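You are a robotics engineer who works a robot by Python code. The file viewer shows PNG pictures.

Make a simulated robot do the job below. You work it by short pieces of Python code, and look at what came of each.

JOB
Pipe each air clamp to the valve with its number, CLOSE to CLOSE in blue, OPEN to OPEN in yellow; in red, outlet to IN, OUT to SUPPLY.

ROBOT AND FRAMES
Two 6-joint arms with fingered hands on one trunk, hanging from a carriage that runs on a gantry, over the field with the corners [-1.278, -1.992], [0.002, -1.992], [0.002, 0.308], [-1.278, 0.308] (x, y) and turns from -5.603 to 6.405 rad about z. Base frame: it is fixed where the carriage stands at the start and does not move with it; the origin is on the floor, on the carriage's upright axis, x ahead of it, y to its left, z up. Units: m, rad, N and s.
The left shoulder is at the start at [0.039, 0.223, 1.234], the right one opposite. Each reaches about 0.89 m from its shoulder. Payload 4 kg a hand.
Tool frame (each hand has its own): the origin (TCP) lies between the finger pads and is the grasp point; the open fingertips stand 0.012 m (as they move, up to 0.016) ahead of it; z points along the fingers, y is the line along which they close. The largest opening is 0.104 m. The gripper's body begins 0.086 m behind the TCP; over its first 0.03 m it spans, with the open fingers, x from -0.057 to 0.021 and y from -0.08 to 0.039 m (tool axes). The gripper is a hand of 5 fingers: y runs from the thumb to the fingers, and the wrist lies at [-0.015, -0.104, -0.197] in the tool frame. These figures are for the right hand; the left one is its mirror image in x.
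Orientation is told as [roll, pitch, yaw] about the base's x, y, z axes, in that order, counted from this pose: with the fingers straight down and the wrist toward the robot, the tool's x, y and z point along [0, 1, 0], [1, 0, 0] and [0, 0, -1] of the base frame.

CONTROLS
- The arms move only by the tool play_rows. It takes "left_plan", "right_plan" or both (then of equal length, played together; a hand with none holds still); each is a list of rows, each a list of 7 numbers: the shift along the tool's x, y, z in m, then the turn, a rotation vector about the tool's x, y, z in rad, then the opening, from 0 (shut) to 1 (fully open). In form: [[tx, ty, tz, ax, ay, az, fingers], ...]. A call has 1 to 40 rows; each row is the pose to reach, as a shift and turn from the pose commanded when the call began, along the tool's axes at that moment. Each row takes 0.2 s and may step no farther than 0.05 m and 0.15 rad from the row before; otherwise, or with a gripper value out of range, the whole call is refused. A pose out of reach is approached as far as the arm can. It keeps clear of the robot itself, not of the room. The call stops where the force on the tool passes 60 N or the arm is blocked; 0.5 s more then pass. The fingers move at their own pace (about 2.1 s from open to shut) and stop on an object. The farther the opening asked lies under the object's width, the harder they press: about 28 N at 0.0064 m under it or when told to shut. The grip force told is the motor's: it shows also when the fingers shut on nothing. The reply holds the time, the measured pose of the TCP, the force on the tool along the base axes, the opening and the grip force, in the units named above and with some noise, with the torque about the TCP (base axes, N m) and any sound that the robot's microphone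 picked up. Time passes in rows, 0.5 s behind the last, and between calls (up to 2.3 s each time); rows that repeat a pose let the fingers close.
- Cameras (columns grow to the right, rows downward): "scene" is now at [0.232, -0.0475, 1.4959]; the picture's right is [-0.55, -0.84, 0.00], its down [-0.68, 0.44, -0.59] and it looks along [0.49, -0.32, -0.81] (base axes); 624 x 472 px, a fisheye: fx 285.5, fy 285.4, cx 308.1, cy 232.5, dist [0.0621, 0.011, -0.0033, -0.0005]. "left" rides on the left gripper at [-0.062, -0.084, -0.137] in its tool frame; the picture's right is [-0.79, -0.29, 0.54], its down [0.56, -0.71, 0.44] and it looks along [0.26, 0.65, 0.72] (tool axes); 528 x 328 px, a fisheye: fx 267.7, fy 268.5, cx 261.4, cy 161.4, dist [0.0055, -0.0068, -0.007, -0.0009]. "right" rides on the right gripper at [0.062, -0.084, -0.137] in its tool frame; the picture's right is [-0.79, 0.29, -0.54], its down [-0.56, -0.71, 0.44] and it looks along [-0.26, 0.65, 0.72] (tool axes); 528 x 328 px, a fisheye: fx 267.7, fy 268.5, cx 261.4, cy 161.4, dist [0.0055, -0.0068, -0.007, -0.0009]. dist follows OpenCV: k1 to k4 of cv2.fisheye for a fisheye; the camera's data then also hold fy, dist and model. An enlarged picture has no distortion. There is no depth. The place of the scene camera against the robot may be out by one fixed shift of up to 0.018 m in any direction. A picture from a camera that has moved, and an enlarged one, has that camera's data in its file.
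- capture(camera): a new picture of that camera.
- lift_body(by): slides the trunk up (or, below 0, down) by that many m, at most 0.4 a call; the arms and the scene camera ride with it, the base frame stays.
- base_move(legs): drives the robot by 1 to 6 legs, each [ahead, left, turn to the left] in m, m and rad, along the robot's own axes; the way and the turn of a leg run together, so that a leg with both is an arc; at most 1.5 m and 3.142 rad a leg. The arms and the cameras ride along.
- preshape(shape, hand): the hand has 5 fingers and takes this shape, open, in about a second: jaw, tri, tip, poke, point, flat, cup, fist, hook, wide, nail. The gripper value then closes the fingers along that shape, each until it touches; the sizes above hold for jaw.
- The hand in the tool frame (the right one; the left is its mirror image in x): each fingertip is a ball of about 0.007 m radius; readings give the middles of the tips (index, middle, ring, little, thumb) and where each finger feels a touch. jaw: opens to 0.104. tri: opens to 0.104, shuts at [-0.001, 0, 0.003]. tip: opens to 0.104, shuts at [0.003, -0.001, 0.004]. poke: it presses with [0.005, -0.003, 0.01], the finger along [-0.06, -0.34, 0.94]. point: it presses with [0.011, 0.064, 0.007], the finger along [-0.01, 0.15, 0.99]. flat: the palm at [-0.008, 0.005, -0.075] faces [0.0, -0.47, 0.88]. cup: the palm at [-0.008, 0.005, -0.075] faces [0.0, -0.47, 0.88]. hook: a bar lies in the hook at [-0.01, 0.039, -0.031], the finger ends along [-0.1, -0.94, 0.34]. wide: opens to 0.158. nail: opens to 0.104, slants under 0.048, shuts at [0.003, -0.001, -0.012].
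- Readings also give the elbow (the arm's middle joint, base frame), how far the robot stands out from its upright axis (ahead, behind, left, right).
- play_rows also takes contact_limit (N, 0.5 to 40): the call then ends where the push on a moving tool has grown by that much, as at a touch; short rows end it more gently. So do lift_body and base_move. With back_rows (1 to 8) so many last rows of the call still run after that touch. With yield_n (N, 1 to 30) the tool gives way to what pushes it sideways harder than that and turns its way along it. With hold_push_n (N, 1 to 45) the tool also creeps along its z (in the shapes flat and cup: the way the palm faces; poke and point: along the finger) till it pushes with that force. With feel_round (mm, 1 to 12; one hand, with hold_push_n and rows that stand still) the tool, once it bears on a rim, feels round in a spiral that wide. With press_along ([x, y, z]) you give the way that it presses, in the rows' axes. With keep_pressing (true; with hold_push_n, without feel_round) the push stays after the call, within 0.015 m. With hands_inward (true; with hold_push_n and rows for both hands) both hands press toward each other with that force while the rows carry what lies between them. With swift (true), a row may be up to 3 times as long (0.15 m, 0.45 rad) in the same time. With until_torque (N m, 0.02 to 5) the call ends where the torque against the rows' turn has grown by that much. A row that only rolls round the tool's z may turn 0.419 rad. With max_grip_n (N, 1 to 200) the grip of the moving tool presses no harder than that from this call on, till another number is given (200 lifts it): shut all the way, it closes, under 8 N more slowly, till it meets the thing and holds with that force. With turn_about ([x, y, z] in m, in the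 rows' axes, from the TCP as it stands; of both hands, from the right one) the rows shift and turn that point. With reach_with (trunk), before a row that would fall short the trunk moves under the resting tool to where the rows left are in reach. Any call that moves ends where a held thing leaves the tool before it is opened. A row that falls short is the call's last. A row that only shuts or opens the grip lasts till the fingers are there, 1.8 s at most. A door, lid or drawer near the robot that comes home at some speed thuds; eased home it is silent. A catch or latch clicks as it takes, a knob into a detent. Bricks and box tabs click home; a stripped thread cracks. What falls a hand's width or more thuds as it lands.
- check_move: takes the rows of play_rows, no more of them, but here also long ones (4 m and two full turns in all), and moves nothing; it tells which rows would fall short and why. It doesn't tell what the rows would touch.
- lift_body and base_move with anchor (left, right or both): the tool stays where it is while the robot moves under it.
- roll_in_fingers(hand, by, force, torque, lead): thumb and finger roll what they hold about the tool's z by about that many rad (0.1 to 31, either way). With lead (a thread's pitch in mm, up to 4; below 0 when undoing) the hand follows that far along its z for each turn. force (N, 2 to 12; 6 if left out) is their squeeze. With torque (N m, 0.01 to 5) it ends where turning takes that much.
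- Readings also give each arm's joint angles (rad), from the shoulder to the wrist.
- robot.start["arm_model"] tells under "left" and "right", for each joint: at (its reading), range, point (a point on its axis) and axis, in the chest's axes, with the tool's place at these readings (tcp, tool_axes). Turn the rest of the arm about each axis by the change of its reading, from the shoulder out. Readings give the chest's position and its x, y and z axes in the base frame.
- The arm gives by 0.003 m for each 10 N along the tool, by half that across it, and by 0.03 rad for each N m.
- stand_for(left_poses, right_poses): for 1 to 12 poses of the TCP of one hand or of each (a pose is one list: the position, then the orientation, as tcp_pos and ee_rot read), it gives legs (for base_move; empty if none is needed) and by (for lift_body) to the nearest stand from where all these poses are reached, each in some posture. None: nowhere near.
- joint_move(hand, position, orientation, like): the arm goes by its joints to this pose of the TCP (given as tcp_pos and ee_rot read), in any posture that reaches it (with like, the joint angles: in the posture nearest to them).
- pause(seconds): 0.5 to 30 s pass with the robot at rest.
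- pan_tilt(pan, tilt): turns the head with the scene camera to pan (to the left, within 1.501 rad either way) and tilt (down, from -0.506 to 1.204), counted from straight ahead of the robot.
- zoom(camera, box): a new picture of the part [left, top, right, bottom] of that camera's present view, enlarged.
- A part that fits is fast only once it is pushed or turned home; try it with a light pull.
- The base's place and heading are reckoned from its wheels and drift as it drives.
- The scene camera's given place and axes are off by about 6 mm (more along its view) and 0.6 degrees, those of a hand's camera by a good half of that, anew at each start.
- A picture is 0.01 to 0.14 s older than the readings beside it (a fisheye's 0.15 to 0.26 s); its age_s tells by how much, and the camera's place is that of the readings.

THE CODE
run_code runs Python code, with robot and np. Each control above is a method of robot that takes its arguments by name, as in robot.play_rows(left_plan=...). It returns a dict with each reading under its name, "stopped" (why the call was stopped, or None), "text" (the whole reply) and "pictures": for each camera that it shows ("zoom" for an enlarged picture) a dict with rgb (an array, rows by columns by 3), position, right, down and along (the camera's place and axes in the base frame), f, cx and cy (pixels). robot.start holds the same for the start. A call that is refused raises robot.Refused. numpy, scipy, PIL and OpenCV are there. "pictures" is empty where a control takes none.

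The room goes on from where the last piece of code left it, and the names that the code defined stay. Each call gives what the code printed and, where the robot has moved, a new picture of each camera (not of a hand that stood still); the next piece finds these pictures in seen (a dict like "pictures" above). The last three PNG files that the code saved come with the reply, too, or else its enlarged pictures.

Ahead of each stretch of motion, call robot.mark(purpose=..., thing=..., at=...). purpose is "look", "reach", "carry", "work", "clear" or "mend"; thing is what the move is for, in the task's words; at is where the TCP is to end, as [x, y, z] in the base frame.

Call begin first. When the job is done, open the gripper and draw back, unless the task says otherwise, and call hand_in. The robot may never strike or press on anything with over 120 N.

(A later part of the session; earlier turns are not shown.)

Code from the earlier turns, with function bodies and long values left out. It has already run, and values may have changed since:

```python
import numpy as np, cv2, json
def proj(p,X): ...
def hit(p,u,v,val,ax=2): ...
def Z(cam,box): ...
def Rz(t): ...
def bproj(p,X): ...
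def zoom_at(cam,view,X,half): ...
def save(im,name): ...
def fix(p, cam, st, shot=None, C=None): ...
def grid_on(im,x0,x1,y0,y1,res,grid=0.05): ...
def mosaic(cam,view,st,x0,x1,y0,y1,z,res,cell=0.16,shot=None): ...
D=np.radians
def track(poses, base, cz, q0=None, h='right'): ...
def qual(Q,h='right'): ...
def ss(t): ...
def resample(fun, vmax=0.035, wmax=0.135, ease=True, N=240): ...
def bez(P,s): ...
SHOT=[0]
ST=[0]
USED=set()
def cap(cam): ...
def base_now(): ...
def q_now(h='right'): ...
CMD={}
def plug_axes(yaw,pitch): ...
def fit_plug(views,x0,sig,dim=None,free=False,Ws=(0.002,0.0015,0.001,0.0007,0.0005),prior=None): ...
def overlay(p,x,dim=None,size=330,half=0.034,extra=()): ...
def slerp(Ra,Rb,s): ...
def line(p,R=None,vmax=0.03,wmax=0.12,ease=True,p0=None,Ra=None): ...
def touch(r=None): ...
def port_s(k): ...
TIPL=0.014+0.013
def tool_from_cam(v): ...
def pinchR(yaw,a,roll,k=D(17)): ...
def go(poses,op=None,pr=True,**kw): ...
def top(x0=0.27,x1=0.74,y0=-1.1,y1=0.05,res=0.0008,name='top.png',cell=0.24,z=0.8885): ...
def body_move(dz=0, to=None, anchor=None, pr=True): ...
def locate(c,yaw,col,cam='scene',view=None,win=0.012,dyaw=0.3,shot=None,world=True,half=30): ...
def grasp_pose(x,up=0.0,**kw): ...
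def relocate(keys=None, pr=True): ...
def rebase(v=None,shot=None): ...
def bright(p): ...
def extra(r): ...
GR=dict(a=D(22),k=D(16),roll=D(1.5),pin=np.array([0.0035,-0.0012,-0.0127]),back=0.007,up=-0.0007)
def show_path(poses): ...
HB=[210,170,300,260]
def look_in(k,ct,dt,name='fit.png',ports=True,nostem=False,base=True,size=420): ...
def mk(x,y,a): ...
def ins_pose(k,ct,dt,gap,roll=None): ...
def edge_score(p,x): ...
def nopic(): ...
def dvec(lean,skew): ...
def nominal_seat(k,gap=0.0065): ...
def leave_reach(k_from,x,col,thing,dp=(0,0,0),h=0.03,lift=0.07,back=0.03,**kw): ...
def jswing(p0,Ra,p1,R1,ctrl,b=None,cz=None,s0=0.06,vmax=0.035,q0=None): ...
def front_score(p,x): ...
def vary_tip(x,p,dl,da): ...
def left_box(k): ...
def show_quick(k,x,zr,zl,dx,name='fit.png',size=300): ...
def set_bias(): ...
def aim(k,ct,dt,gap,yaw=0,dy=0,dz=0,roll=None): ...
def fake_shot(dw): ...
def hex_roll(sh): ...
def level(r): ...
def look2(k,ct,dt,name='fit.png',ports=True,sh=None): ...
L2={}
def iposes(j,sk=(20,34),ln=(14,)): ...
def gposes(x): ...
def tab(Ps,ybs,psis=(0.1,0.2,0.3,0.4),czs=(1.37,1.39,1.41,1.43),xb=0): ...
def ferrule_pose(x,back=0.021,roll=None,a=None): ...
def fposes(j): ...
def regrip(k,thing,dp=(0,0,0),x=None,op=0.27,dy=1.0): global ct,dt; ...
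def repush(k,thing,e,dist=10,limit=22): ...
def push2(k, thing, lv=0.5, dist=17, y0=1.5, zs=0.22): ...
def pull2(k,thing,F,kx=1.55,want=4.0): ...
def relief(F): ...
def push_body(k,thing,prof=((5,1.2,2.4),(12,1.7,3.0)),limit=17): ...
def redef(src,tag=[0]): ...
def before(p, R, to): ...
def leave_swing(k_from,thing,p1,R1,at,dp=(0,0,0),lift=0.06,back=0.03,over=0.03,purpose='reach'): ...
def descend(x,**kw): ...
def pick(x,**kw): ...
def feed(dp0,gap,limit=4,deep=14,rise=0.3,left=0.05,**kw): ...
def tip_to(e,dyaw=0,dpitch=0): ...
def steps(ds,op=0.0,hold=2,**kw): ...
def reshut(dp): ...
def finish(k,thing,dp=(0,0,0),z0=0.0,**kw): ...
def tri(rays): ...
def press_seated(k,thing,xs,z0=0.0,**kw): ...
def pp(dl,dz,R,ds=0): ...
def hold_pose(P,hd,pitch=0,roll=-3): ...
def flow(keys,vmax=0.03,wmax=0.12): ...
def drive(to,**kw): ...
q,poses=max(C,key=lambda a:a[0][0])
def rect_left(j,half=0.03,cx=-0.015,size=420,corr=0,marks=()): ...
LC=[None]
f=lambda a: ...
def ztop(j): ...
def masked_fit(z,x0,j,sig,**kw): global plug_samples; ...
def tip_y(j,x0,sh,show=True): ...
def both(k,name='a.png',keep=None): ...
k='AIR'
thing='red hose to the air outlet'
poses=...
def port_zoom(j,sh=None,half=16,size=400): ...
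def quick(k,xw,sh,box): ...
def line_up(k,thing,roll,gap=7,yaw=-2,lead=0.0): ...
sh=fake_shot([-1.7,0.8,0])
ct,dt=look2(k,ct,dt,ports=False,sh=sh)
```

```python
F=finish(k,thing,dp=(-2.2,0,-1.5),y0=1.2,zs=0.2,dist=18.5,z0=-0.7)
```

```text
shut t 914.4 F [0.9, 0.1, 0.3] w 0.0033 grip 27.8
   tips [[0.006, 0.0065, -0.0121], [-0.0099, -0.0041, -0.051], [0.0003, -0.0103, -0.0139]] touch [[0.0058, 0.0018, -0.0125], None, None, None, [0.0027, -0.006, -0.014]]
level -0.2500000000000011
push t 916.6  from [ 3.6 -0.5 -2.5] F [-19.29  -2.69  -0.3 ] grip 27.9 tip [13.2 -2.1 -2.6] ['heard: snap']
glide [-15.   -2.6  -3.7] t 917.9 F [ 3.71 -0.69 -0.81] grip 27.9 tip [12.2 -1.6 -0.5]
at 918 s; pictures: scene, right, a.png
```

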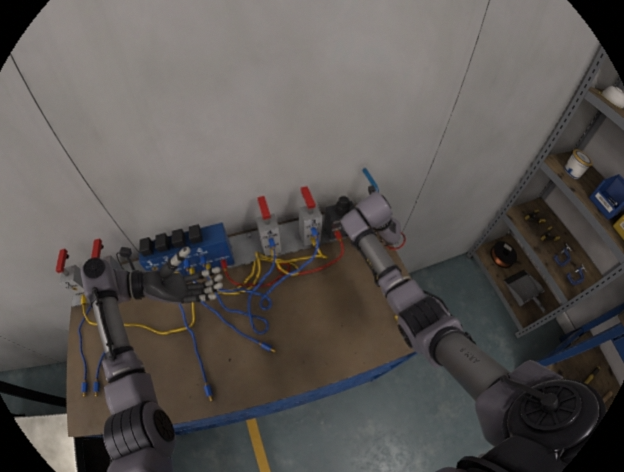

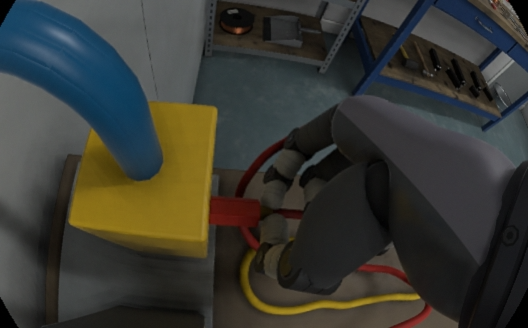

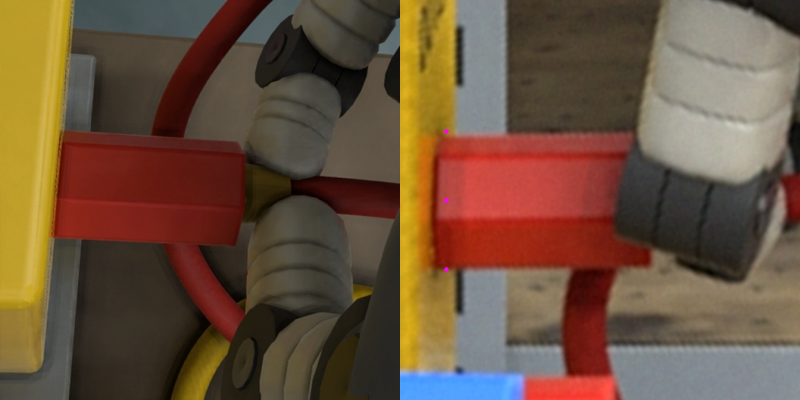

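```python
USED.add('AIR');LC[0]=None;GR.update(a=D(17),back=0.008)
x1,z=locate(np.array([0.39,-1.025]),D(180),'y',win=0.012);x1[3]%=2*np.pi;save(overlay(bright(z),x1,size=300,half=0.05),'fit.png')
b,cz=base_now();print(qual(track(gposes(x1),b,cz)),b,cz)
ybs=np.arange(-0.26,0.05,0.05);print(ybs)
for n_ in('v1O','c1O'):print(n_);tab(iposes(n_,sk=(20,32),ln=(12,17))+[fposes(n_)],ybs,psis=(0.22,0.273,0.33),czs=(1.38,1.39,1.41))
```

```text
plug scene [ 0.3778 -1.0372  0.8883] yaw 164.4 pitch 0.1 inl 0.27 score 0.00
(-9, 9) [-0.0034 -0.656   0.273 ] 1.3905
[-0.26 -0.21 -0.16 -0.11 -0.06 -0.01  0.04]
v1O
0.22  . . . 4 5 5 3 |  . . . . 4 3 . |  . . . . . . .
0.27  . . 4 4 4 4 5 |  . . 4 4 4 5 6 |  . . . 2 5 4 .
0.33  . 3 3 3 3 4 4 |  . 4 3 3 4 4 5 |  . . 5 5 5 5 6
c1O
0.22  . . . . . . 4 |  . . . . . . . |  . . . . . . .
0.27  . . . . . 4 4 |  . . . . . 3 4 |  . . . . . . 2
0.33  . . . . 3 3 3 |  . . . . 4 3 3 |  . . . . . 5 5
at 918 s; pictures: fit.png
```

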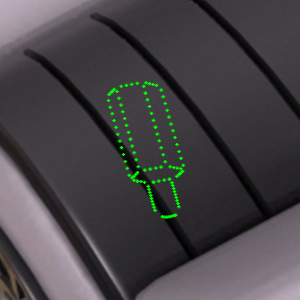

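```python
x1=mk(0.39,-1.0225,180);print(x1)
for a_ in(12,17,20):print(a_,[np.round(qual(track([grasp_pose(x1,a=D(a_))],b,c_z))[0],2) for c_z in(1.39,1.41,1.43)])
vl=fix(cap('left'),'left',ST[0]);print(proj(vl,x1[:3]));nopic()
```

```text
[ 0.39   -1.0225  0.8885  3.1416  0.      0.    ]
12 [np.float64(0.7), np.float64(0.76), np.float64(0.81)]
17 [np.float64(0.79), np.float64(0.84), np.float64(0.81)]
20 [np.float64(0.8), np.float64(0.76), np.float64(0.74)]
[236.9545 173.2749]
at 918 s; pictures: n.png
```

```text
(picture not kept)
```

```python
x1=leave_reach('AIR',x1,'y','yellow hose for clamp 1',dp=relief(F),lift=0.065,h=0.035)
```

```text
rows 28 qual (np.float64(0.53), 0.21)
[[0.673, -1.035, 0.921], [0.649, -1.034, 0.954], [0.623, -1.034, 0.966], [0.596, -1.033, 0.973], [0.567, -1.031, 0.978], [0.537, -1.03, 0.98], [0.503, -1.028, 0.98], [0.466, -1.026, 0.975], [0.423, -1.024, 0.957], [0.398, -1.022, 0.907]]
t 924.4  F [-0.5, 0.0, 0.3] []
   camera pose - aim mm [ 3.3 -0.7  0. ] [-0.2 -1.   1.7]
plug right [ 0.3923 -1.022   0.8882] yaw 181.7 pitch -0.5 inl 0.72 score 1.31
   vs scene mm [ 2.3  0.5 -0.3] deg 1.7
at 924 s; pictures: scene, right, fit.png
```

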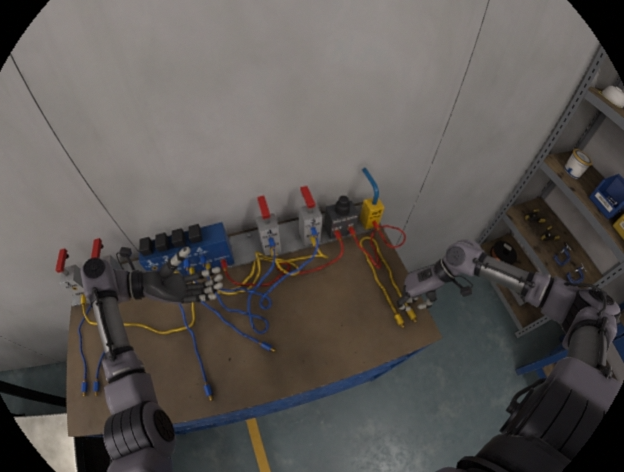

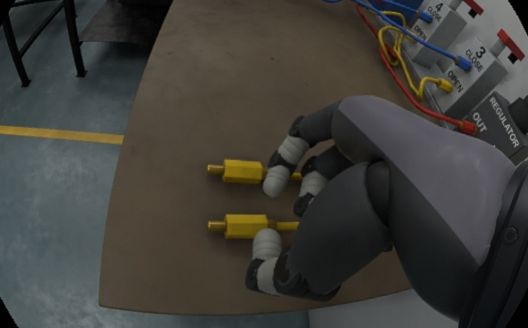

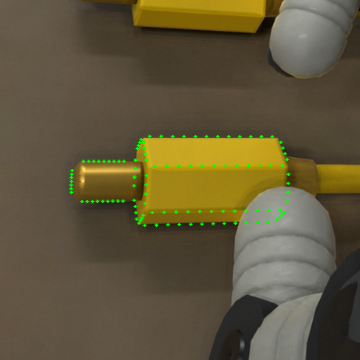

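```python
r=pick(x1);top(0.29,0.74,-1.15,-0.25,res=0.001)
```

```text
t 926.2  tcp [0.3994, -1.022, 0.8746] aim [ 0.4001 -1.0217  0.872 ] mean F [-2.12, 0.65, 8.26] T [0.16, -0.05, 0.08]
   tips [[0.0066, 0.0167, -0.0132], [-0.0096, -0.0037, -0.047], [0.0005, -0.0193, -0.0129]] touch [[0.0043, 0.0208, -0.0067], None, None, None, [-0.0038, -0.0127, -0.0053]]
landed True
t 927.5  tcp [0.3995, -1.0214, 0.8721] F [0.8, 0.4, 3.5] [-1.26, 1.79, 8.04] w 0.0138 grip 26.7 []
   tips [[0.0067, 0.0095, -0.0155], [-0.0102, -0.0044, -0.051], [-0.0011, -0.0107, -0.0163]] touch [[0.0063, 0.0084, -0.0149], None, None, None, [0.0011, -0.0058, -0.0142]]
at 929 s; pictures: scene, right, r.png, top.png
```

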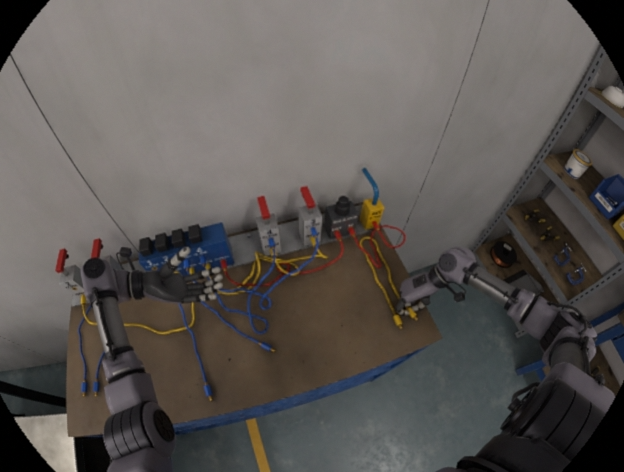

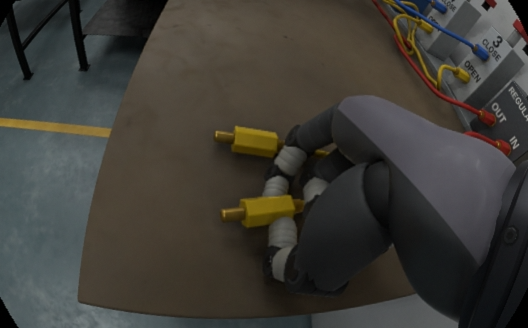

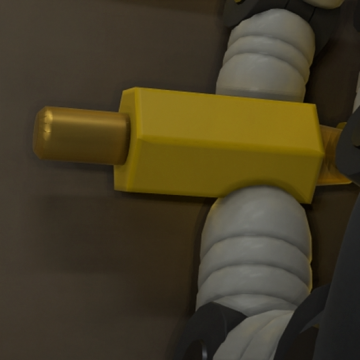

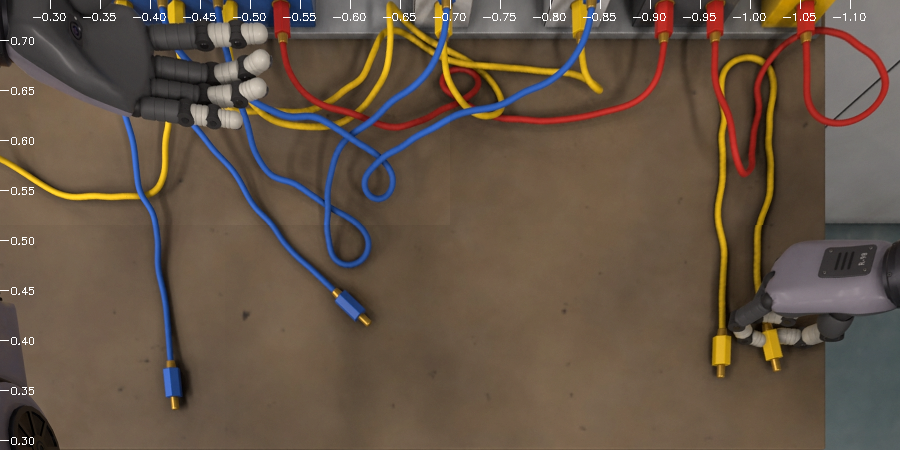

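```python
k='v1O';thing='yellow hose to valve 1 OPEN';dt=dvec(15,27);ct=np.array([0.003,-0.0013,-0.013])+dt*0.007;RI=D(-9);PIT=D(2)
def hold_pose(P,hd,pitch=0,roll=-3,a=16):
    R=pinchR(D(hd),D(a+pitch),D(roll),GR['k']);return np.array(P,float)-R@GR['pin'],R
p1,R1=hold_pose((0.43,-0.985,0.985),125,0);p0=CMD['p'].copy();Ra=CMD['R'].copy()
poses=resample(lambda s:(bez([p0,p0+[-0.005,0,0.08],p1],s),slerp(Ra,R1,ss(np.clip((s-0.12)/0.88,0,1)))),0.025,0.135,N=40);b,cz=base_now();q=qual(track(poses,b,cz,q_now()));print(len(poses),q);assert q[0]>0.08
robot.mark(purpose='carry',thing=thing,at=ins_pose(k,ct,dt,-0.007)[0].tolist())
r=go(poses,0.0,pr=False);print('t',r['time'],r['stopped'] or '','F',r['right_ft_force'],'grip',r['right_grip_force']);touch()
body_move(to=(0.0,-0.145,0.28));touch();sh,v=relocate()
top(0.29,0.74,-1.15,-0.25,res=0.001);c_,d_=look_in(k,ct,dt,ports=False,base=False,size=300)
```

```text
11 (-9, 9)
Traceback (most recent call last):
  File "code374", line 5, in <module>
    poses=resample(lambda s:(bez([p0,p0+[-0.005,0,0.08],p1],s),slerp(Ra,R1,ss(np.clip((s-0.12)/0.88,0,1)))),0.025,0.135,N=40);b,cz=base_now();q=qual(track(poses,b,cz,q_now()));print(len(poses),q);assert q[0]>0.08
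                                                                                                                                                                                                           ^^^^^^^^^
AssertionError
at 929 s; pictures: none, as the robot has not moved
```

```python
for P_ in((0.43,-0.985,0.985),(0.43,-0.985,0.95),(0.47,-0.985,0.97),(0.50,-0.985,0.98),(0.50,-0.94,0.98)):
    print(P_,[round(float(qual(track([hold_pose(P_,hd,0)],b,cz))[0]),2) for hd in(160,140,125,110,90,70)])
nopic()
```

```text
(0.43, -0.985, 0.985) [-9.0, -9.0, -9.0, -9.0, -9.0, 0.22]
(0.43, -0.985, 0.95) [0.55, -9.0, -9.0, -9.0, 0.35, 0.32]
(0.47, -0.985, 0.97) [0.63, 0.48, -9.0, 0.43, 0.38, 0.36]
(0.5, -0.985, 0.98) [0.71, 0.6, 0.53, 0.48, 0.43, 0.42]
(0.5, -0.94, 0.98) [0.64, 0.53, 0.47, 0.43, 0.4, 0.41]
at 929 s; pictures: n.png
```

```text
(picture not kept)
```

```python
p1,R1=hold_pose((0.49,-0.965,0.98),125,0)
poses=resample(lambda s:(bez([p0,p0+[0.01,0,0.07],p1],s),slerp(Ra,R1,ss(np.clip((s-0.15)/0.85,0,1)))),0.025,0.135,N=40);q=qual(track(poses,b,cz,q_now()));print(len(poses),q);assert q[0]>0.08
robot.mark(purpose='carry',thing=thing,at=ins_pose(k,ct,dt,-0.007)[0].tolist())
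r=go(poses,0.0,pr=False);print('t',r['time'],r['stopped'] or '','F',r['right_ft_force'],'grip',r['right_grip_force']);touch()
body_move(to=(0.0,-0.145,0.28));touch();sh,v=relocate()
top(0.29,0.74,-1.15,-0.25,res=0.001);c_,d_=look_in(k,ct,dt,ports=False,base=False,size=300)
```

```text
11 (-9, 9)
Traceback (most recent call last):
  File "code376", line 2, in <module>
    poses=resample(lambda s:(bez([p0,p0+[0.01,0,0.07],p1],s),slerp(Ra,R1,ss(np.clip((s-0.15)/0.85,0,1)))),0.025,0.135,N=40);q=qual(track(poses,b,cz,q_now()));print(len(poses),q);assert q[0]>0.08
                                                                                                                                                                                         ^^^^^^^^^
AssertionError
at 929 s; pictures: none, as the robot has not moved
```

```python
print([round(float(qual(track([pp_],b,cz))[0]),2) for pp_ in poses])
C=[]
for tgt,hd in(((0.50,-0.965,0.975),130),((0.51,-0.95,0.975),140),((0.50,-0.985,0.97),150)):
    p1,R1=hold_pose(tgt,hd,0)
    for lift,fw in((0.05,0.02),(0.04,0.04)):
      for nm,P_ in(('j',jswing(p0,Ra,p1,R1,[p0+[0,0,0.025],p0+[fw,0,lift]],s0=0.2,vmax=0.025)),('s',resample(lambda s:(bez([p0,p0+[0,0,0.025],p0+[fw,0,lift],p1],s),slerp(Ra,R1,ss(np.clip((s-0.3)/0.7,0,1)))),0.025,0.135,N=40))):
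        if P_ is not None:q=qual(track(P_,b,cz,q_now()));print(tgt,hd,lift,fw,nm,len(P_),q);C.append((q,P_))
nopic()
```

```text
[0.81, 0.79, 0.71, 0.63, 0.46, 0.17, -9.0, -9.0, 0.32, 0.46, 0.47]
(0.5, -0.965, 0.975) 130 0.05 0.02 j 11 (np.float64(0.53), 0.19)
(0.5, -0.965, 0.975) 130 0.05 0.02 s 11 (np.float64(0.42), 0.26)
(0.5, -0.965, 0.975) 130 0.04 0.04 j 11 (np.float64(0.53), 0.18)
(0.5, -0.965, 0.975) 130 0.04 0.04 s 11 (np.float64(0.53), 0.24)
(0.51, -0.95, 0.975) 140 0.05 0.02 j 10 (np.float64(0.58), 0.2)
(0.51, -0.95, 0.975) 140 0.05 0.02 s 10 (np.float64(0.57), 0.23)
(0.51, -0.95, 0.975) 140 0.04 0.04 j 10 (np.float64(0.59), 0.19)
(0.51, -0.95, 0.975) 140 0.04 0.04 s 10 (np.float64(0.59), 0.21)
(0.5, -0.985, 0.97) 150 0.05 0.02 j 8 (np.float64(0.66), 0.2)
(0.5, -0.985, 0.97) 150 0.05 0.02 s 9 (np.float64(0.65), 0.19)
(0.5, -0.985, 0.97) 150 0.04 0.04 j 8 (np.float64(0.67), 0.19)
(0.5, -0.985, 0.97) 150 0.04 0.04 s 8 (np.float64(0.67), 0.2)
at 929 s; pictures: n.png
```

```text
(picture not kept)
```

```python
poses=C[0][1]
robot.mark(purpose='carry',thing=thing,at=ins_pose(k,ct,dt,-0.007)[0].tolist())
r=go(poses,0.0,pr=False);print('t',r['time'],r['stopped'] or '','F',r['right_ft_force'],'grip',r['right_grip_force']);touch()
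T_=r.get('right_touch');assert T_ and T_[0] and T_[4]
body_move(to=(0.0,-0.145,0.28));touch();sh,v=relocate()
top(0.29,0.74,-1.15,-0.25,res=0.001);c_,d_=look_in(k,ct,dt,ports=False,base=False,size=300)
```

```text
t 932.0  F [-0.3, 0.3, 0.7] grip 12.8
   tips [[0.0064, 0.0078, -0.0128], [-0.0099, -0.0012, -0.0602], [-0.0024, -0.0098, -0.0142]] touch [[0.006, 0.0078, -0.0129], None, None, None, [-0.0014, -0.0051, -0.0139]]
t 935.3 stop None | tcp [ 0.4987 -0.4557  0.9612] F [-0.2, -1.3, 1.1] w 0.006 g 12.3 q [-0.34  1.04  1.99  0.98 -0.93  0.43] cz 1.3912
    right_touch: [[0.0062, 0.0067, -0.0132], -, -, -, [-0.0011, -0.0051, -0.0139]]
   base [-0.0023 -0.1469  0.272 ]
   aim-meas [ 0.5  0.4 -0.4] [-2.7 -0.3  0.3]
   tips [[0.0064, 0.0078, -0.0128], [-0.0099, -0.0012, -0.0602], [-0.0043, -0.0106, -0.0141]] touch [[0.0062, 0.0067, -0.0132], None, None, None, [-0.0011, -0.0051, -0.0139]]
stand 13 ports ['c1C', 'c2C', 'v1C', 'v2C', 'c1O', 'v1O'] drift mm [-0.3  0.9 -0.7] was [-0.  -1.6  0.7] rms px 0.12
held [  8.7  -0.9 -13. ] tip [ 33.  -12.1 -16.9] lean -8.3 skew 24.7 | tip rel port [-226.9  -94.4   62.5] yaw,pitch [129.4  24.5] [(0.75, 0.82, 24.5), (0.74, 0.83, 24.6), (0.74, 0.8, 24.3)]
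at 935 s; pictures: scene, right, left, top.png, fit.png
```

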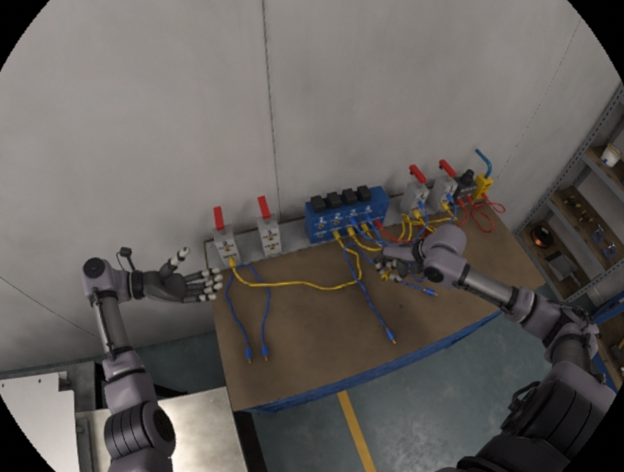

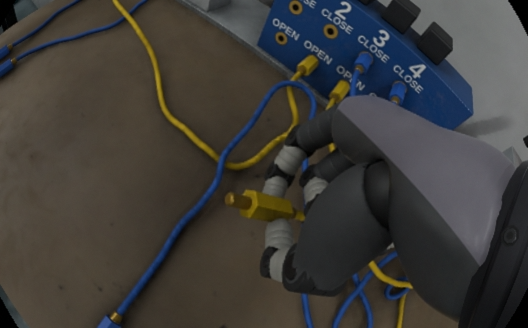

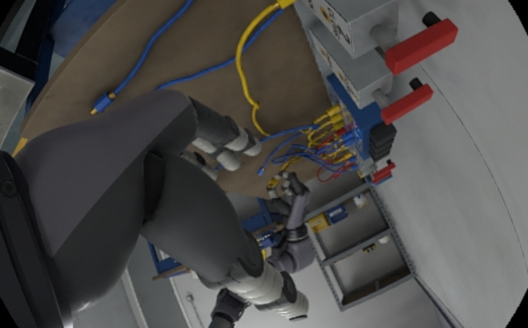

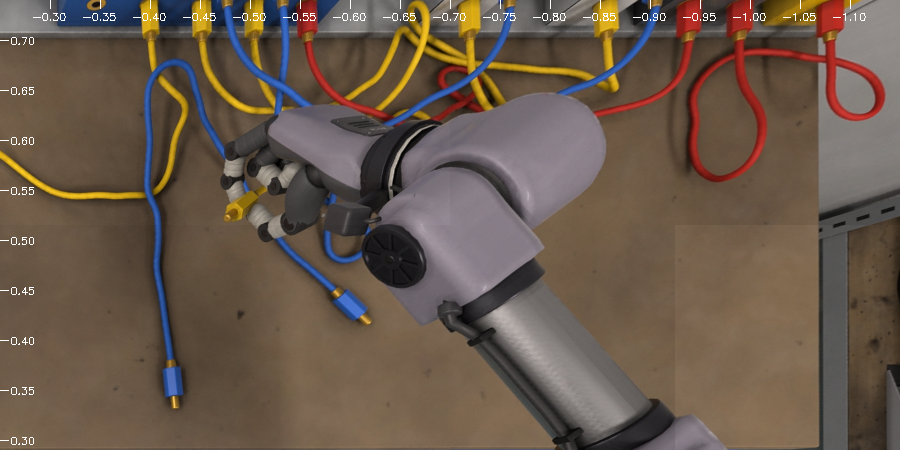

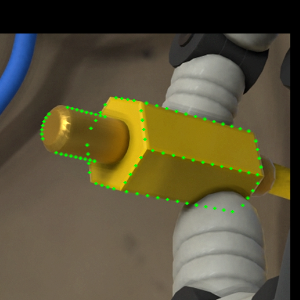

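```python
save(bright(Z('right',[300,170,528,328]))['rgb'],'t2.png');save(bright(Z('left',[230,100,340,210]))['rgb'],'t3.png');save(bright(Z('scene',[390,190,530,330]))['rgb'],'t1.png')
```

```text
at 935 s; pictures: t2.png, t3.png, t1.png
```

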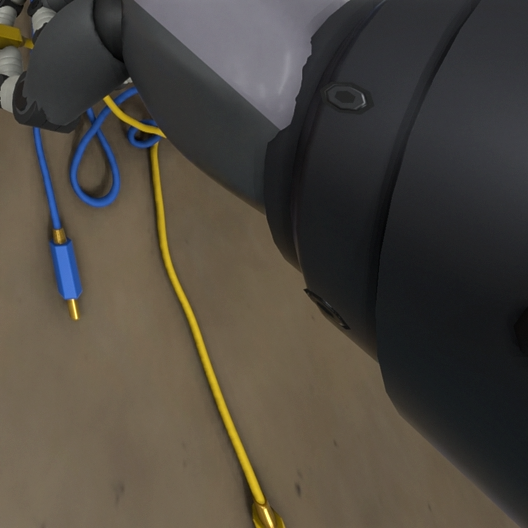

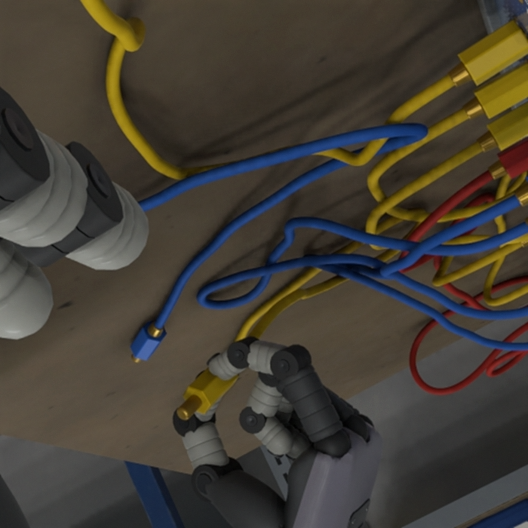

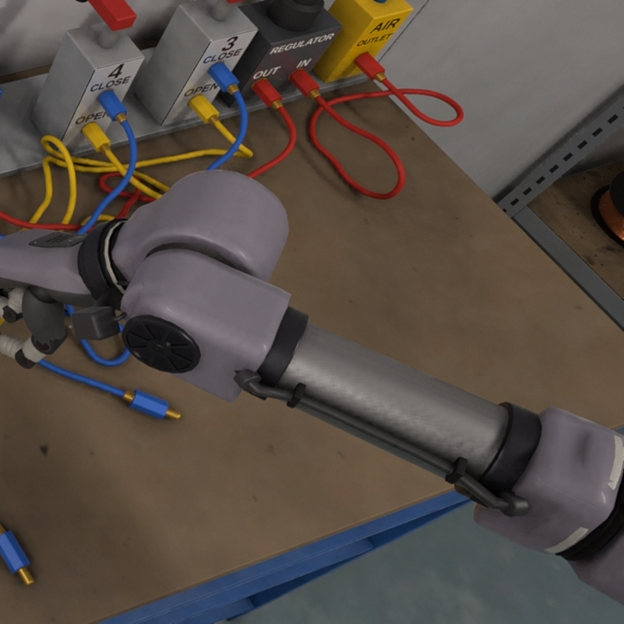

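```python
zz=fix(Z('right',[300,170,528,328]),'right',ST[0])
print([np.round(hit(zz,u,v,0.885)[:2],3).tolist() for u,v in((155,150),(165,250),(200,340),(255,490),(268,520))])
im=mosaic('right',cap('right'),ST[0],0.30,0.74,-1.0,-0.45,0.885,0.0008,cell=0.15);save(grid_on(np.clip(im*1.5,0,255).astype(np.uint8),0.30,0.74,-1.0,-0.45,0.0008),'top.png')
```

```text
[[0.56, -0.648], [0.493, -0.679], [0.46, -0.721], [0.415, -0.773], [0.409, -0.784]]
at 935 s; pictures: top.png
```

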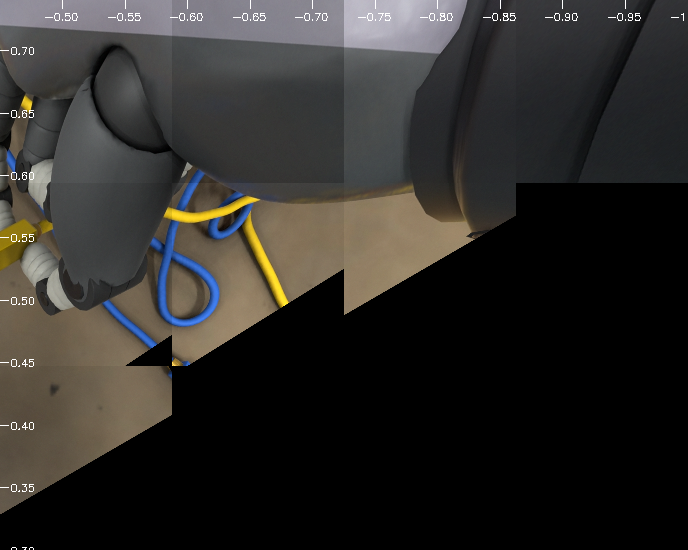

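```python
p1,R1=hold_pose((0.625,-0.322,0.8935),3,0,roll=-3,a=17);p0=CMD['p'].copy();Ra=CMD['R'].copy();b,cz=base_now()
poses=jswing(p0,Ra,p1,R1,[p0+[0.02,0.07,0.01],p1+[-0.01,0,0.085],p1+[0,0,0.035]],s0=0.0,vmax=0.028);q=qual(track(poses,b,cz,q_now()));print(len(poses),q);show_path(poses);assert q[0]>0.08
r=go(poses+poses[-1:]*2,0.0,pr=False);print('t',r['time'],r['stopped'] or '','F',r.get('right_mean force'),'grip',r['right_grip_force'],extra(r));touch()
top(0.29,0.74,-0.95,-0.25,res=0.0008);c_,d_=look_in(k,c_,dvec(12,30),ports=False,base=False,size=300)
```

```text
20 (np.float64(0.33), 0.15)
[[0.503, -0.445, 0.962], [0.522, -0.411, 0.964], [0.544, -0.385, 0.963], [0.563, -0.366, 0.959], [0.58, -0.351, 0.952], [0.595, -0.34, 0.944], [0.607, -0.331, 0.933], [0.617, -0.325, 0.919], [0.623, -0.322, 0.902], [0.625, -0.321, 0.884]]
t 939.7  F [-0.55, -2.78, 0.49] grip 27.6 []
   tips [[0.0051, -0.007, -0.0171], [-0.0099, -0.0012, -0.0602], [-0.0099, 0.0081, -0.0199]] touch [[0.0049, -0.0029, -0.0167], None, None, None, [-0.0085, 0.0042, -0.02]]
held [  4.8  -1.2 -14.3] tip [ 24.4 -18.9  -8.8] lean 11.7 skew 42.0 | tip rel port [-60.4  22.5 -25.3] yaw,pitch [20.3  5.4] [(0.24, 0.28, 5.4), (0.24, 0.22, 6.7), (0.23, 0.28, 3.4)]
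at 942 s; pictures: scene, right, top.png, fit.png
```

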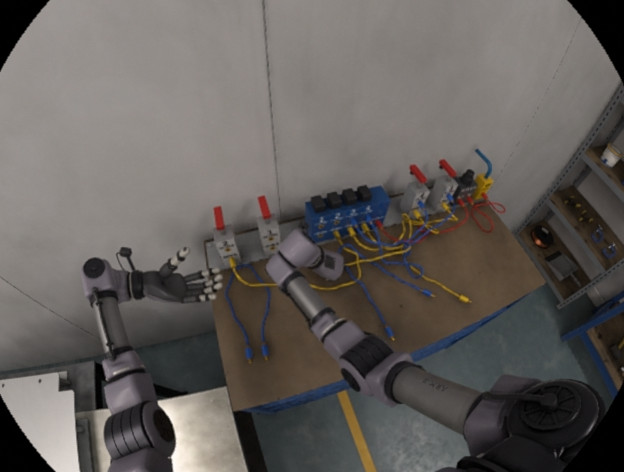

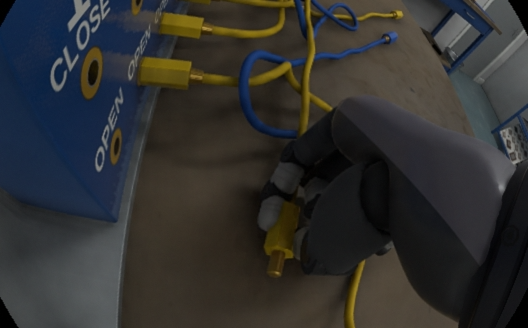

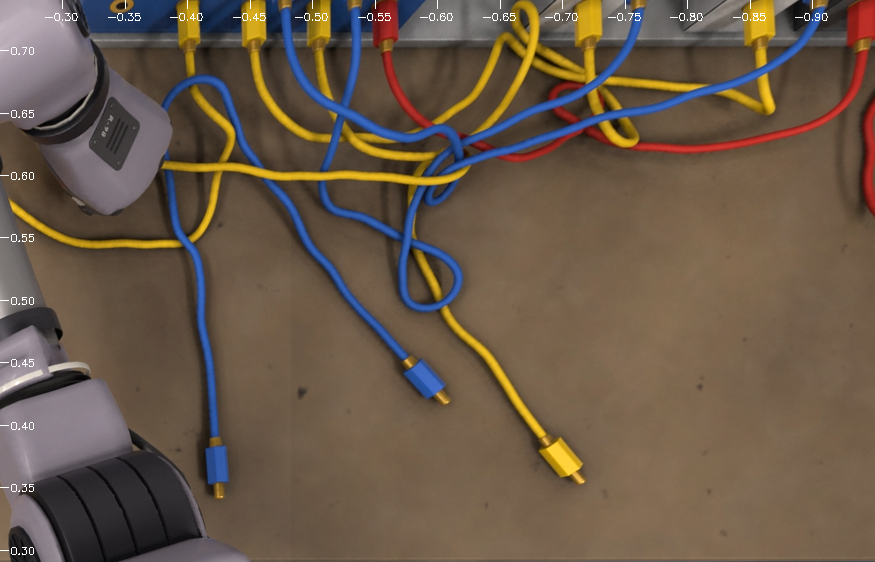

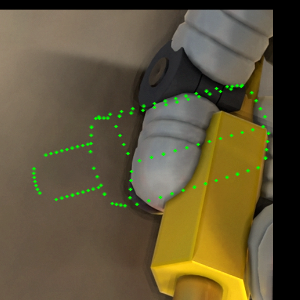

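```python
vs=fix(cap('scene'),'scene',ST[0]);save(bright(zoom_at('scene',vs,np.array([0.57,-0.59,0.91]),24))['rgb'],'t1.png')
save(bright(Z('right',[270,0,380,110]))['rgb'],'t2.png')
vl=fix(cap('left'),'left',ST[0]);save(bright(zoom_at('left',vl,np.array([0.57,-0.59,0.91]),26))['rgb'],'t3.png')
```

```text
at 945 s; pictures: t1.png, t2.png, t3.png
```

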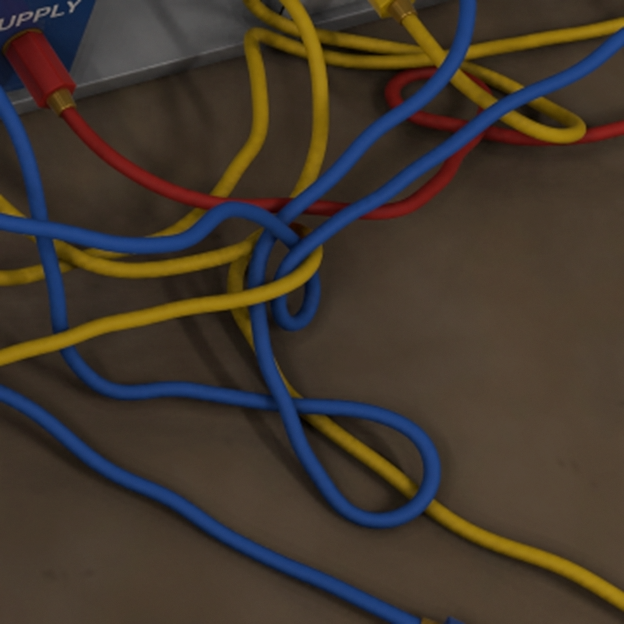

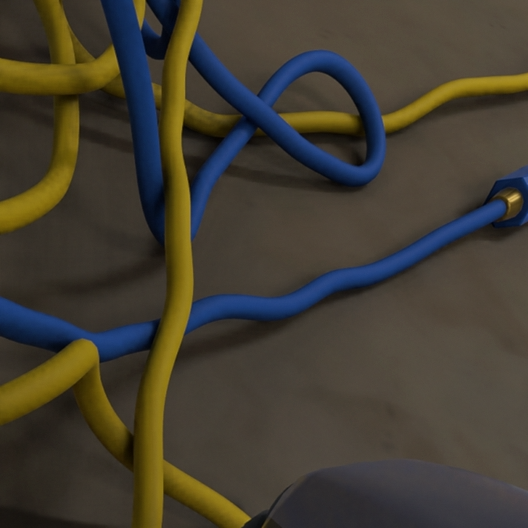

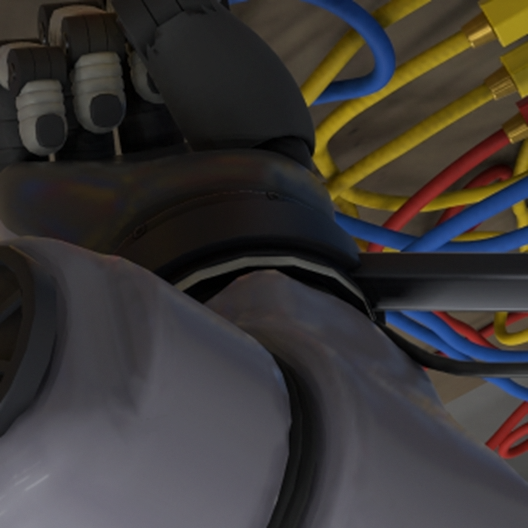

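```python
v=cap('right');z=fix(Z('right',[230,170,345,290]),'right',ST[0]);pt,Rt=tool_from_cam(v)
c=hit(z,*bproj(z,hit(fix(v,'right',ST[0]),283,228,0.897)),0.897);t_=hit(fix(v,'right',ST[0]),274,274,0.897);print(c,t_,np.degrees(np.arctan2(*(t_-c)[1::-1])))
C=[fit_plug([z],np.r_[c+[0,0,dz],np.arctan2(*(t_-c)[1::-1]),D(pt_),ro],np.r_[.003,.003,.002,.15,.15,.5],Ws=(0.003,0.002,0.001,0.0005))[0] for dz in(0,0.004) for pt_ in(-8,5) for ro in(0,0.5)];x=max(C,key=lambda x:edge_score(z,x));print(np.round(x,4),np.degrees(x[3:5]),edge_score(z,x))
save(overlay(bright(z),x,size=360,half=0.035),'fit.png');print(CMD['p']+CMD['R']@GR['pin']);xt=x.copy()
```

```text
[ 0.6192 -0.3124  0.897 ] [ 0.6249 -0.2856  0.897 ] 78.04424381300514
[ 0.6193 -0.3089  0.8985  1.4263 -0.1207  0.6463] [81.7236 -6.9139] 0.5443723351375164
[ 0.625  -0.322   0.8935]
at 948 s; pictures: fit.png
```

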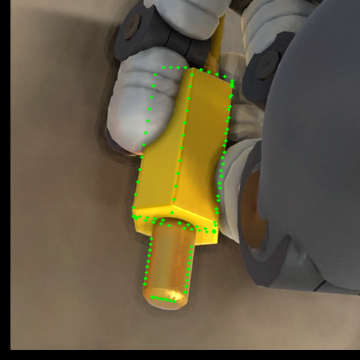

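```python
p1,R1=hold_pose((0.415,-0.475,0.8885),62,0,roll=0,a=15);p0=CMD['p'].copy();Ra=CMD['R'].copy();b,cz=base_now()
poses=jswing(p0,Ra,p1,R1,[p0+[-0.03,-0.01,0.07],p0+[-0.16,-0.04,0.05],p1+[0,0,0.06]],s0=0.0,vmax=0.028);q=qual(track(poses,b,cz,q_now()));print(len(poses),q);show_path(poses);assert q[0]>0.08
robot.mark(purpose='mend',thing='yellow plug twisted in the pinch: set down and grip anew',at=p1.tolist())
r=go(poses+poses[-1:]*2,0.0,pr=False);print('t',r['time'],r['stopped'] or '','F',r.get('right_mean force'),'grip',r['right_grip_force'],extra(r));touch()
top(0.29,0.74,-0.95,-0.25,res=0.0008)
```

```text
14 (np.float64(0.34), 0.24)
[[0.622, -0.322, 0.886], [0.613, -0.325, 0.898], [0.593, -0.332, 0.913], [0.569, -0.341, 0.923], [0.545, -0.352, 0.928], [0.522, -0.366, 0.93], [0.5, -0.381, 0.93], [0.479, -0.397, 0.929], [0.46, -0.414, 0.926], [0.445, -0.431, 0.921], [0.432, -0.447, 0.914], [0.421, -0.464, 0.902], [0.415, -0.474, 0.885], [0.415, -0.475, 0.875]]
t 951.5  F [0.03, 0.99, 2.28] grip 27.4 []
   tips [[0.0048, -0.0098, -0.0189], [-0.0099, -0.0012, -0.0602], [-0.0143, 0.003, -0.0164]] touch [[0.0022, -0.0089, -0.0196], None, None, None, [-0.0111, -0.003, -0.0169]]
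at 951 s; pictures: scene, right, top.png
```

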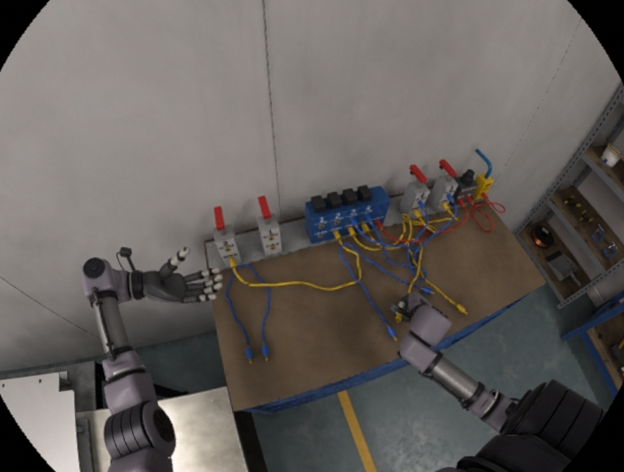

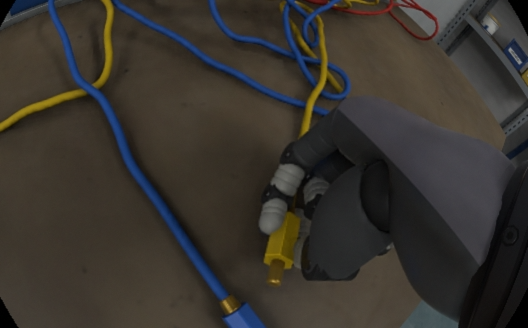

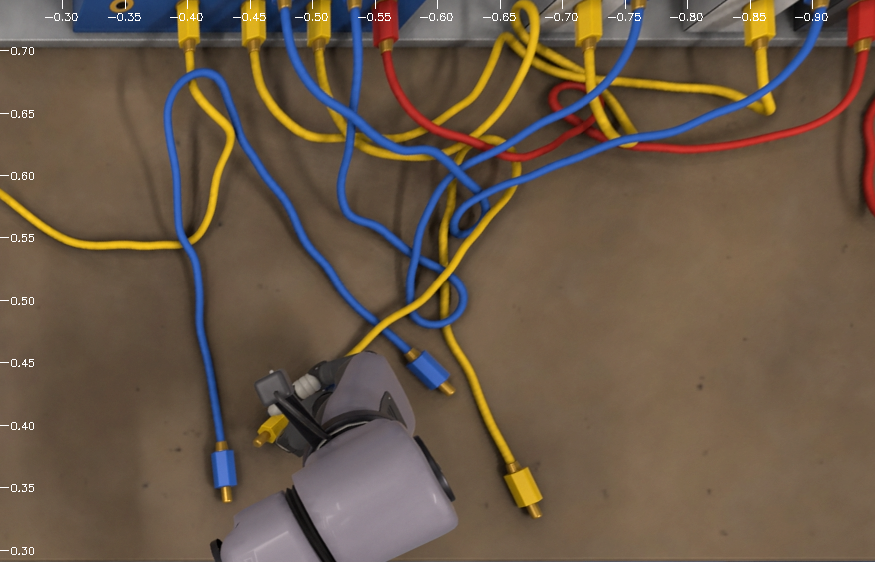

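```python
GR.update(a=D(18),back=0.0075);xg=mk(0.402,-0.467,138);G,RG=grasp_pose(xg);p0=CMD['p'].copy();Ra=CMD['R'].copy();p1=G+[0,0,0.04]
poses=[(p0+[0,0,0.001],Ra),(p0+[0,0,0.002],Ra)]+resample(lambda s:(bez([p0+[0,0,0.002],p0+[0,0,0.045],p1],s),slerp(Ra,RG,ss(np.clip((s-0.25)/0.75,0,1)))),0.02,0.14,N=40);b,cz=base_now();q=qual(track(poses+[(G,RG)],b,cz,q_now()));print(len(poses),q);assert q[0]>0.08
r=go(poses,0.22,pr=False);print('t',r['time'],r['stopped'] or '','F',r['right_ft_force'],extra(r))
v=rebase();x1,z=locate(xg[:2],xg[3],'y',cam='right',view=v,win=0.016,dyaw=0.5,world=False,half=70);x1[3]%=2*np.pi;save(overlay(bright(z),x1,size=360,half=0.04),'fit.png')
```

```text
15 (np.float64(0.11), 0.41)
t 954.9  F [-0.4, 1.0, -0.1] []
plug right [ 0.4018 -0.4638  0.8883] yaw 123.3 pitch -0.8 inl 0.82 score 1.18
at 955 s; pictures: scene, right, fit.png
```

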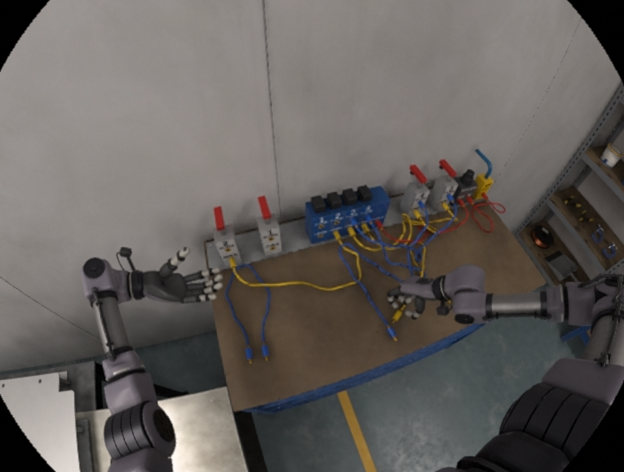

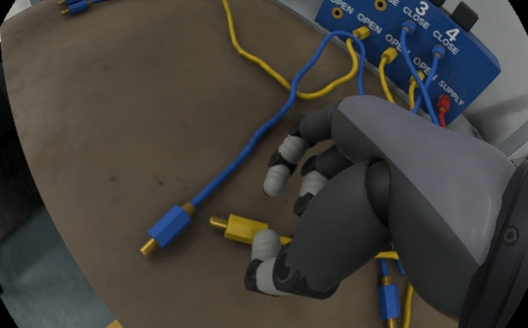

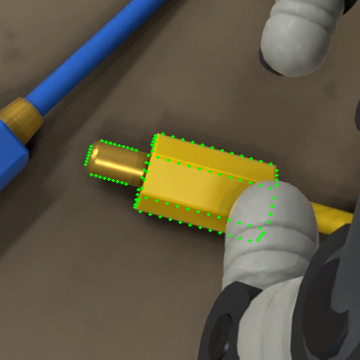

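```python
b,cz=base_now();print(b,cz,qual(track(gposes(x1),b,cz)))
for P_ in((0.33,-0.50,1.15),(0.32,-0.50,1.25),(0.32,-0.50,1.35),(0.30,-0.40,1.28)):
    for hd in(150,170):print(P_,hd,[round(float(qual(track([hold_pose(P_,hd,pt_)],b,1.61))[0]),2) for pt_ in(0,15,30,45,60)])
nopic()
```

```text
[-0.0024 -0.1465  0.272 ] 1.3912 (np.float64(0.19), 0.52)
(0.33, -0.5, 1.15) 150 [-9.0, -9.0, 0.47, 0.62, 0.26]
(0.33, -0.5, 1.15) 170 [-9.0, 0.36, 0.63, 0.23, -9.0]
(0.32, -0.5, 1.25) 150 [-9.0, -9.0, -9.0, -9.0, 0.41]
(0.32, -0.5, 1.25) 170 [-9.0, -9.0, -9.0, 0.56, 0.11]
(0.32, -0.5, 1.35) 150 [-9.0, -9.0, -9.0, -9.0, -9.0]
(0.32, -0.5, 1.35) 170 [-9.0, -9.0, -9.0, -9.0, -9.0]
(0.3, -0.4, 1.28) 150 [-9.0, -9.0, -9.0, -9.0, -9.0]
(0.3, -0.4, 1.28) 170 [-9.0, -9.0, -9.0, 0.42, 0.31]
at 955 s; pictures: n.png
```

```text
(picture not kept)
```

```python
G,RG=grasp_pose(x1);robot.mark(purpose='reach',thing=thing,at=G.tolist());r=pick(x1)
```

```text
t 957.2  tcp [0.4058, -0.4721, 0.8725] aim [ 0.4057 -0.4697  0.8721] mean F [-0.38, 1.02, 4.0] T [0.02, -0.08, 0.0]
   tips [[0.007, 0.0131, -0.0143], [-0.0095, -0.0035, -0.0481], [0.0003, -0.0165, -0.0137]] touch [[0.0033, 0.016, -0.0078], None, None, None, [-0.0012, -0.011, -0.0089]]
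landed True
t 958.5  tcp [0.4058, -0.4719, 0.8726] F [1.5, 0.6, 3.7] [0.86, 0.64, 6.82] w 0.0145 grip 28.2 []
   tips [[0.0076, 0.0108, -0.0155], [-0.0092, -0.0038, -0.0496], [-0.0007, -0.0122, -0.0143]] touch [[0.005, 0.0076, -0.0118], None, None, None, [0.0017, -0.0073, -0.0151]]
at 959 s; pictures: scene, right, r.png
```

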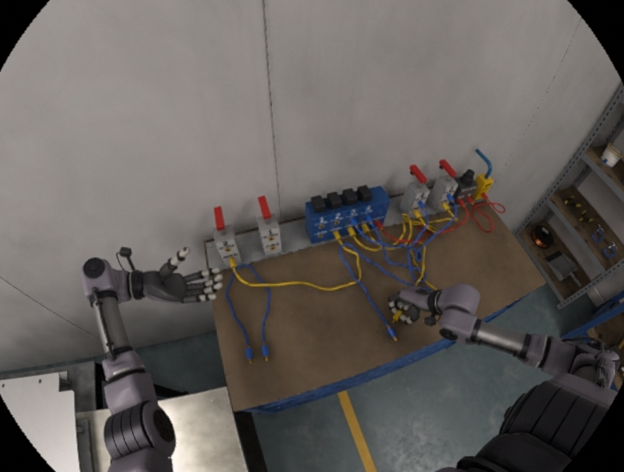

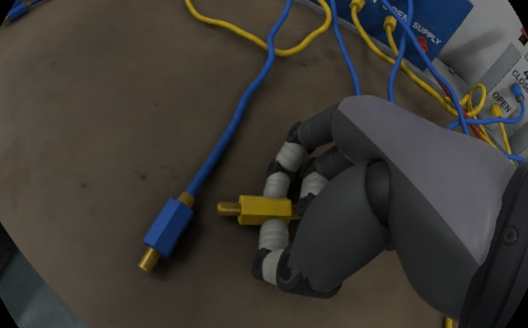

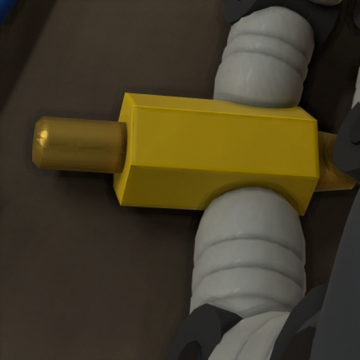

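```python
b,cz=base_now();p0=CMD['p'].copy();Ra=CMD['R'].copy();C=[]
for P_,hd,pt_ in(((0.37,-0.50,0.945),160,28),((0.39,-0.50,0.945),160,25),((0.36,-0.51,0.94),165,30)):
    p1,R1=hold_pose(P_,hd,pt_,a=18)
    for P2 in(jswing(p0,Ra,p1,R1,[p0+[0,0,0.04]],s0=0.15,vmax=0.025),resample(lambda s:(bez([p0,p0+[0,0,0.04],p1],s),slerp(Ra,R1,ss(np.clip((s-0.15)/0.85,0,1)))),0.025,0.13,N=40)):
        if P2 is not None:q=qual(track(P2,b,cz,q_now()));print(P_,len(P2),q);C.append((q,P2))
q,poses=max(C,key=lambda a:a[0][0]-0.2*a[0][1]);assert q[0]>0.08
robot.mark(purpose='mend',thing='yellow hose slung round the blue loops: lift it free',at=[0.31,-0.45,1.26])
r=go(poses,0.0,pr=False);print('t',r['time'],r['stopped'] or '','F',r['right_ft_force'],'grip',r['right_grip_force']);touch()
T_=r.get('right_touch');assert T_ and T_[0] and T_[4]
body_move(dz=0.22);touch()
top(0.29,0.74,-0.95,-0.25,res=0.0008)
```

```text
(0.37, -0.5, 0.945) 9 (np.float64(0.38), 0.19)
(0.37, -0.5, 0.945) 9 (np.float64(0.24), 0.38)
(0.39, -0.5, 0.945) 9 (np.float64(0.38), 0.18)
(0.39, -0.5, 0.945) 9 (np.float64(0.26), 0.35)
(0.36, -0.51, 0.94) 10 (np.float64(0.38), 0.16)
(0.36, -0.51, 0.94) 10 (np.float64(0.25), 0.36)
t 961.3  F [-0.5, -0.9, 0.1] grip 12.3
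   tips [[0.0071, 0.0107, -0.0123], [-0.0101, -0.0015, -0.0593], [-0.0022, -0.0114, -0.0137]] touch [[0.0055, 0.0063, -0.0122], None, None, None, [0.0001, -0.0076, -0.0138]]
t 964.6 stop None | tcp [ 0.3529 -0.5115  1.1486] F [-0.1, -0.2, -1.2] w 0.0085 g 12.6 q [-0.3   1.09  1.61  1.82 -1.44 -0.47] cz 1.6085
    right_touch: [[0.005, 0.0054, -0.0115], -, -, -, [0.0, -0.008, -0.0129]]
   aim-meas [-0.3 -0.7  0.3] [-4.4 -0.9  3.4]
   tips [[0.0071, 0.0107, -0.0123], [-0.0096, -0.0026, -0.0584], [-0.0022, -0.0114, -0.0137]] touch [[0.005, 0.0054, -0.0115], None, None, None, [0.0, -0.008, -0.0129]]
at 966 s; pictures: scene, right, left, top.png
```

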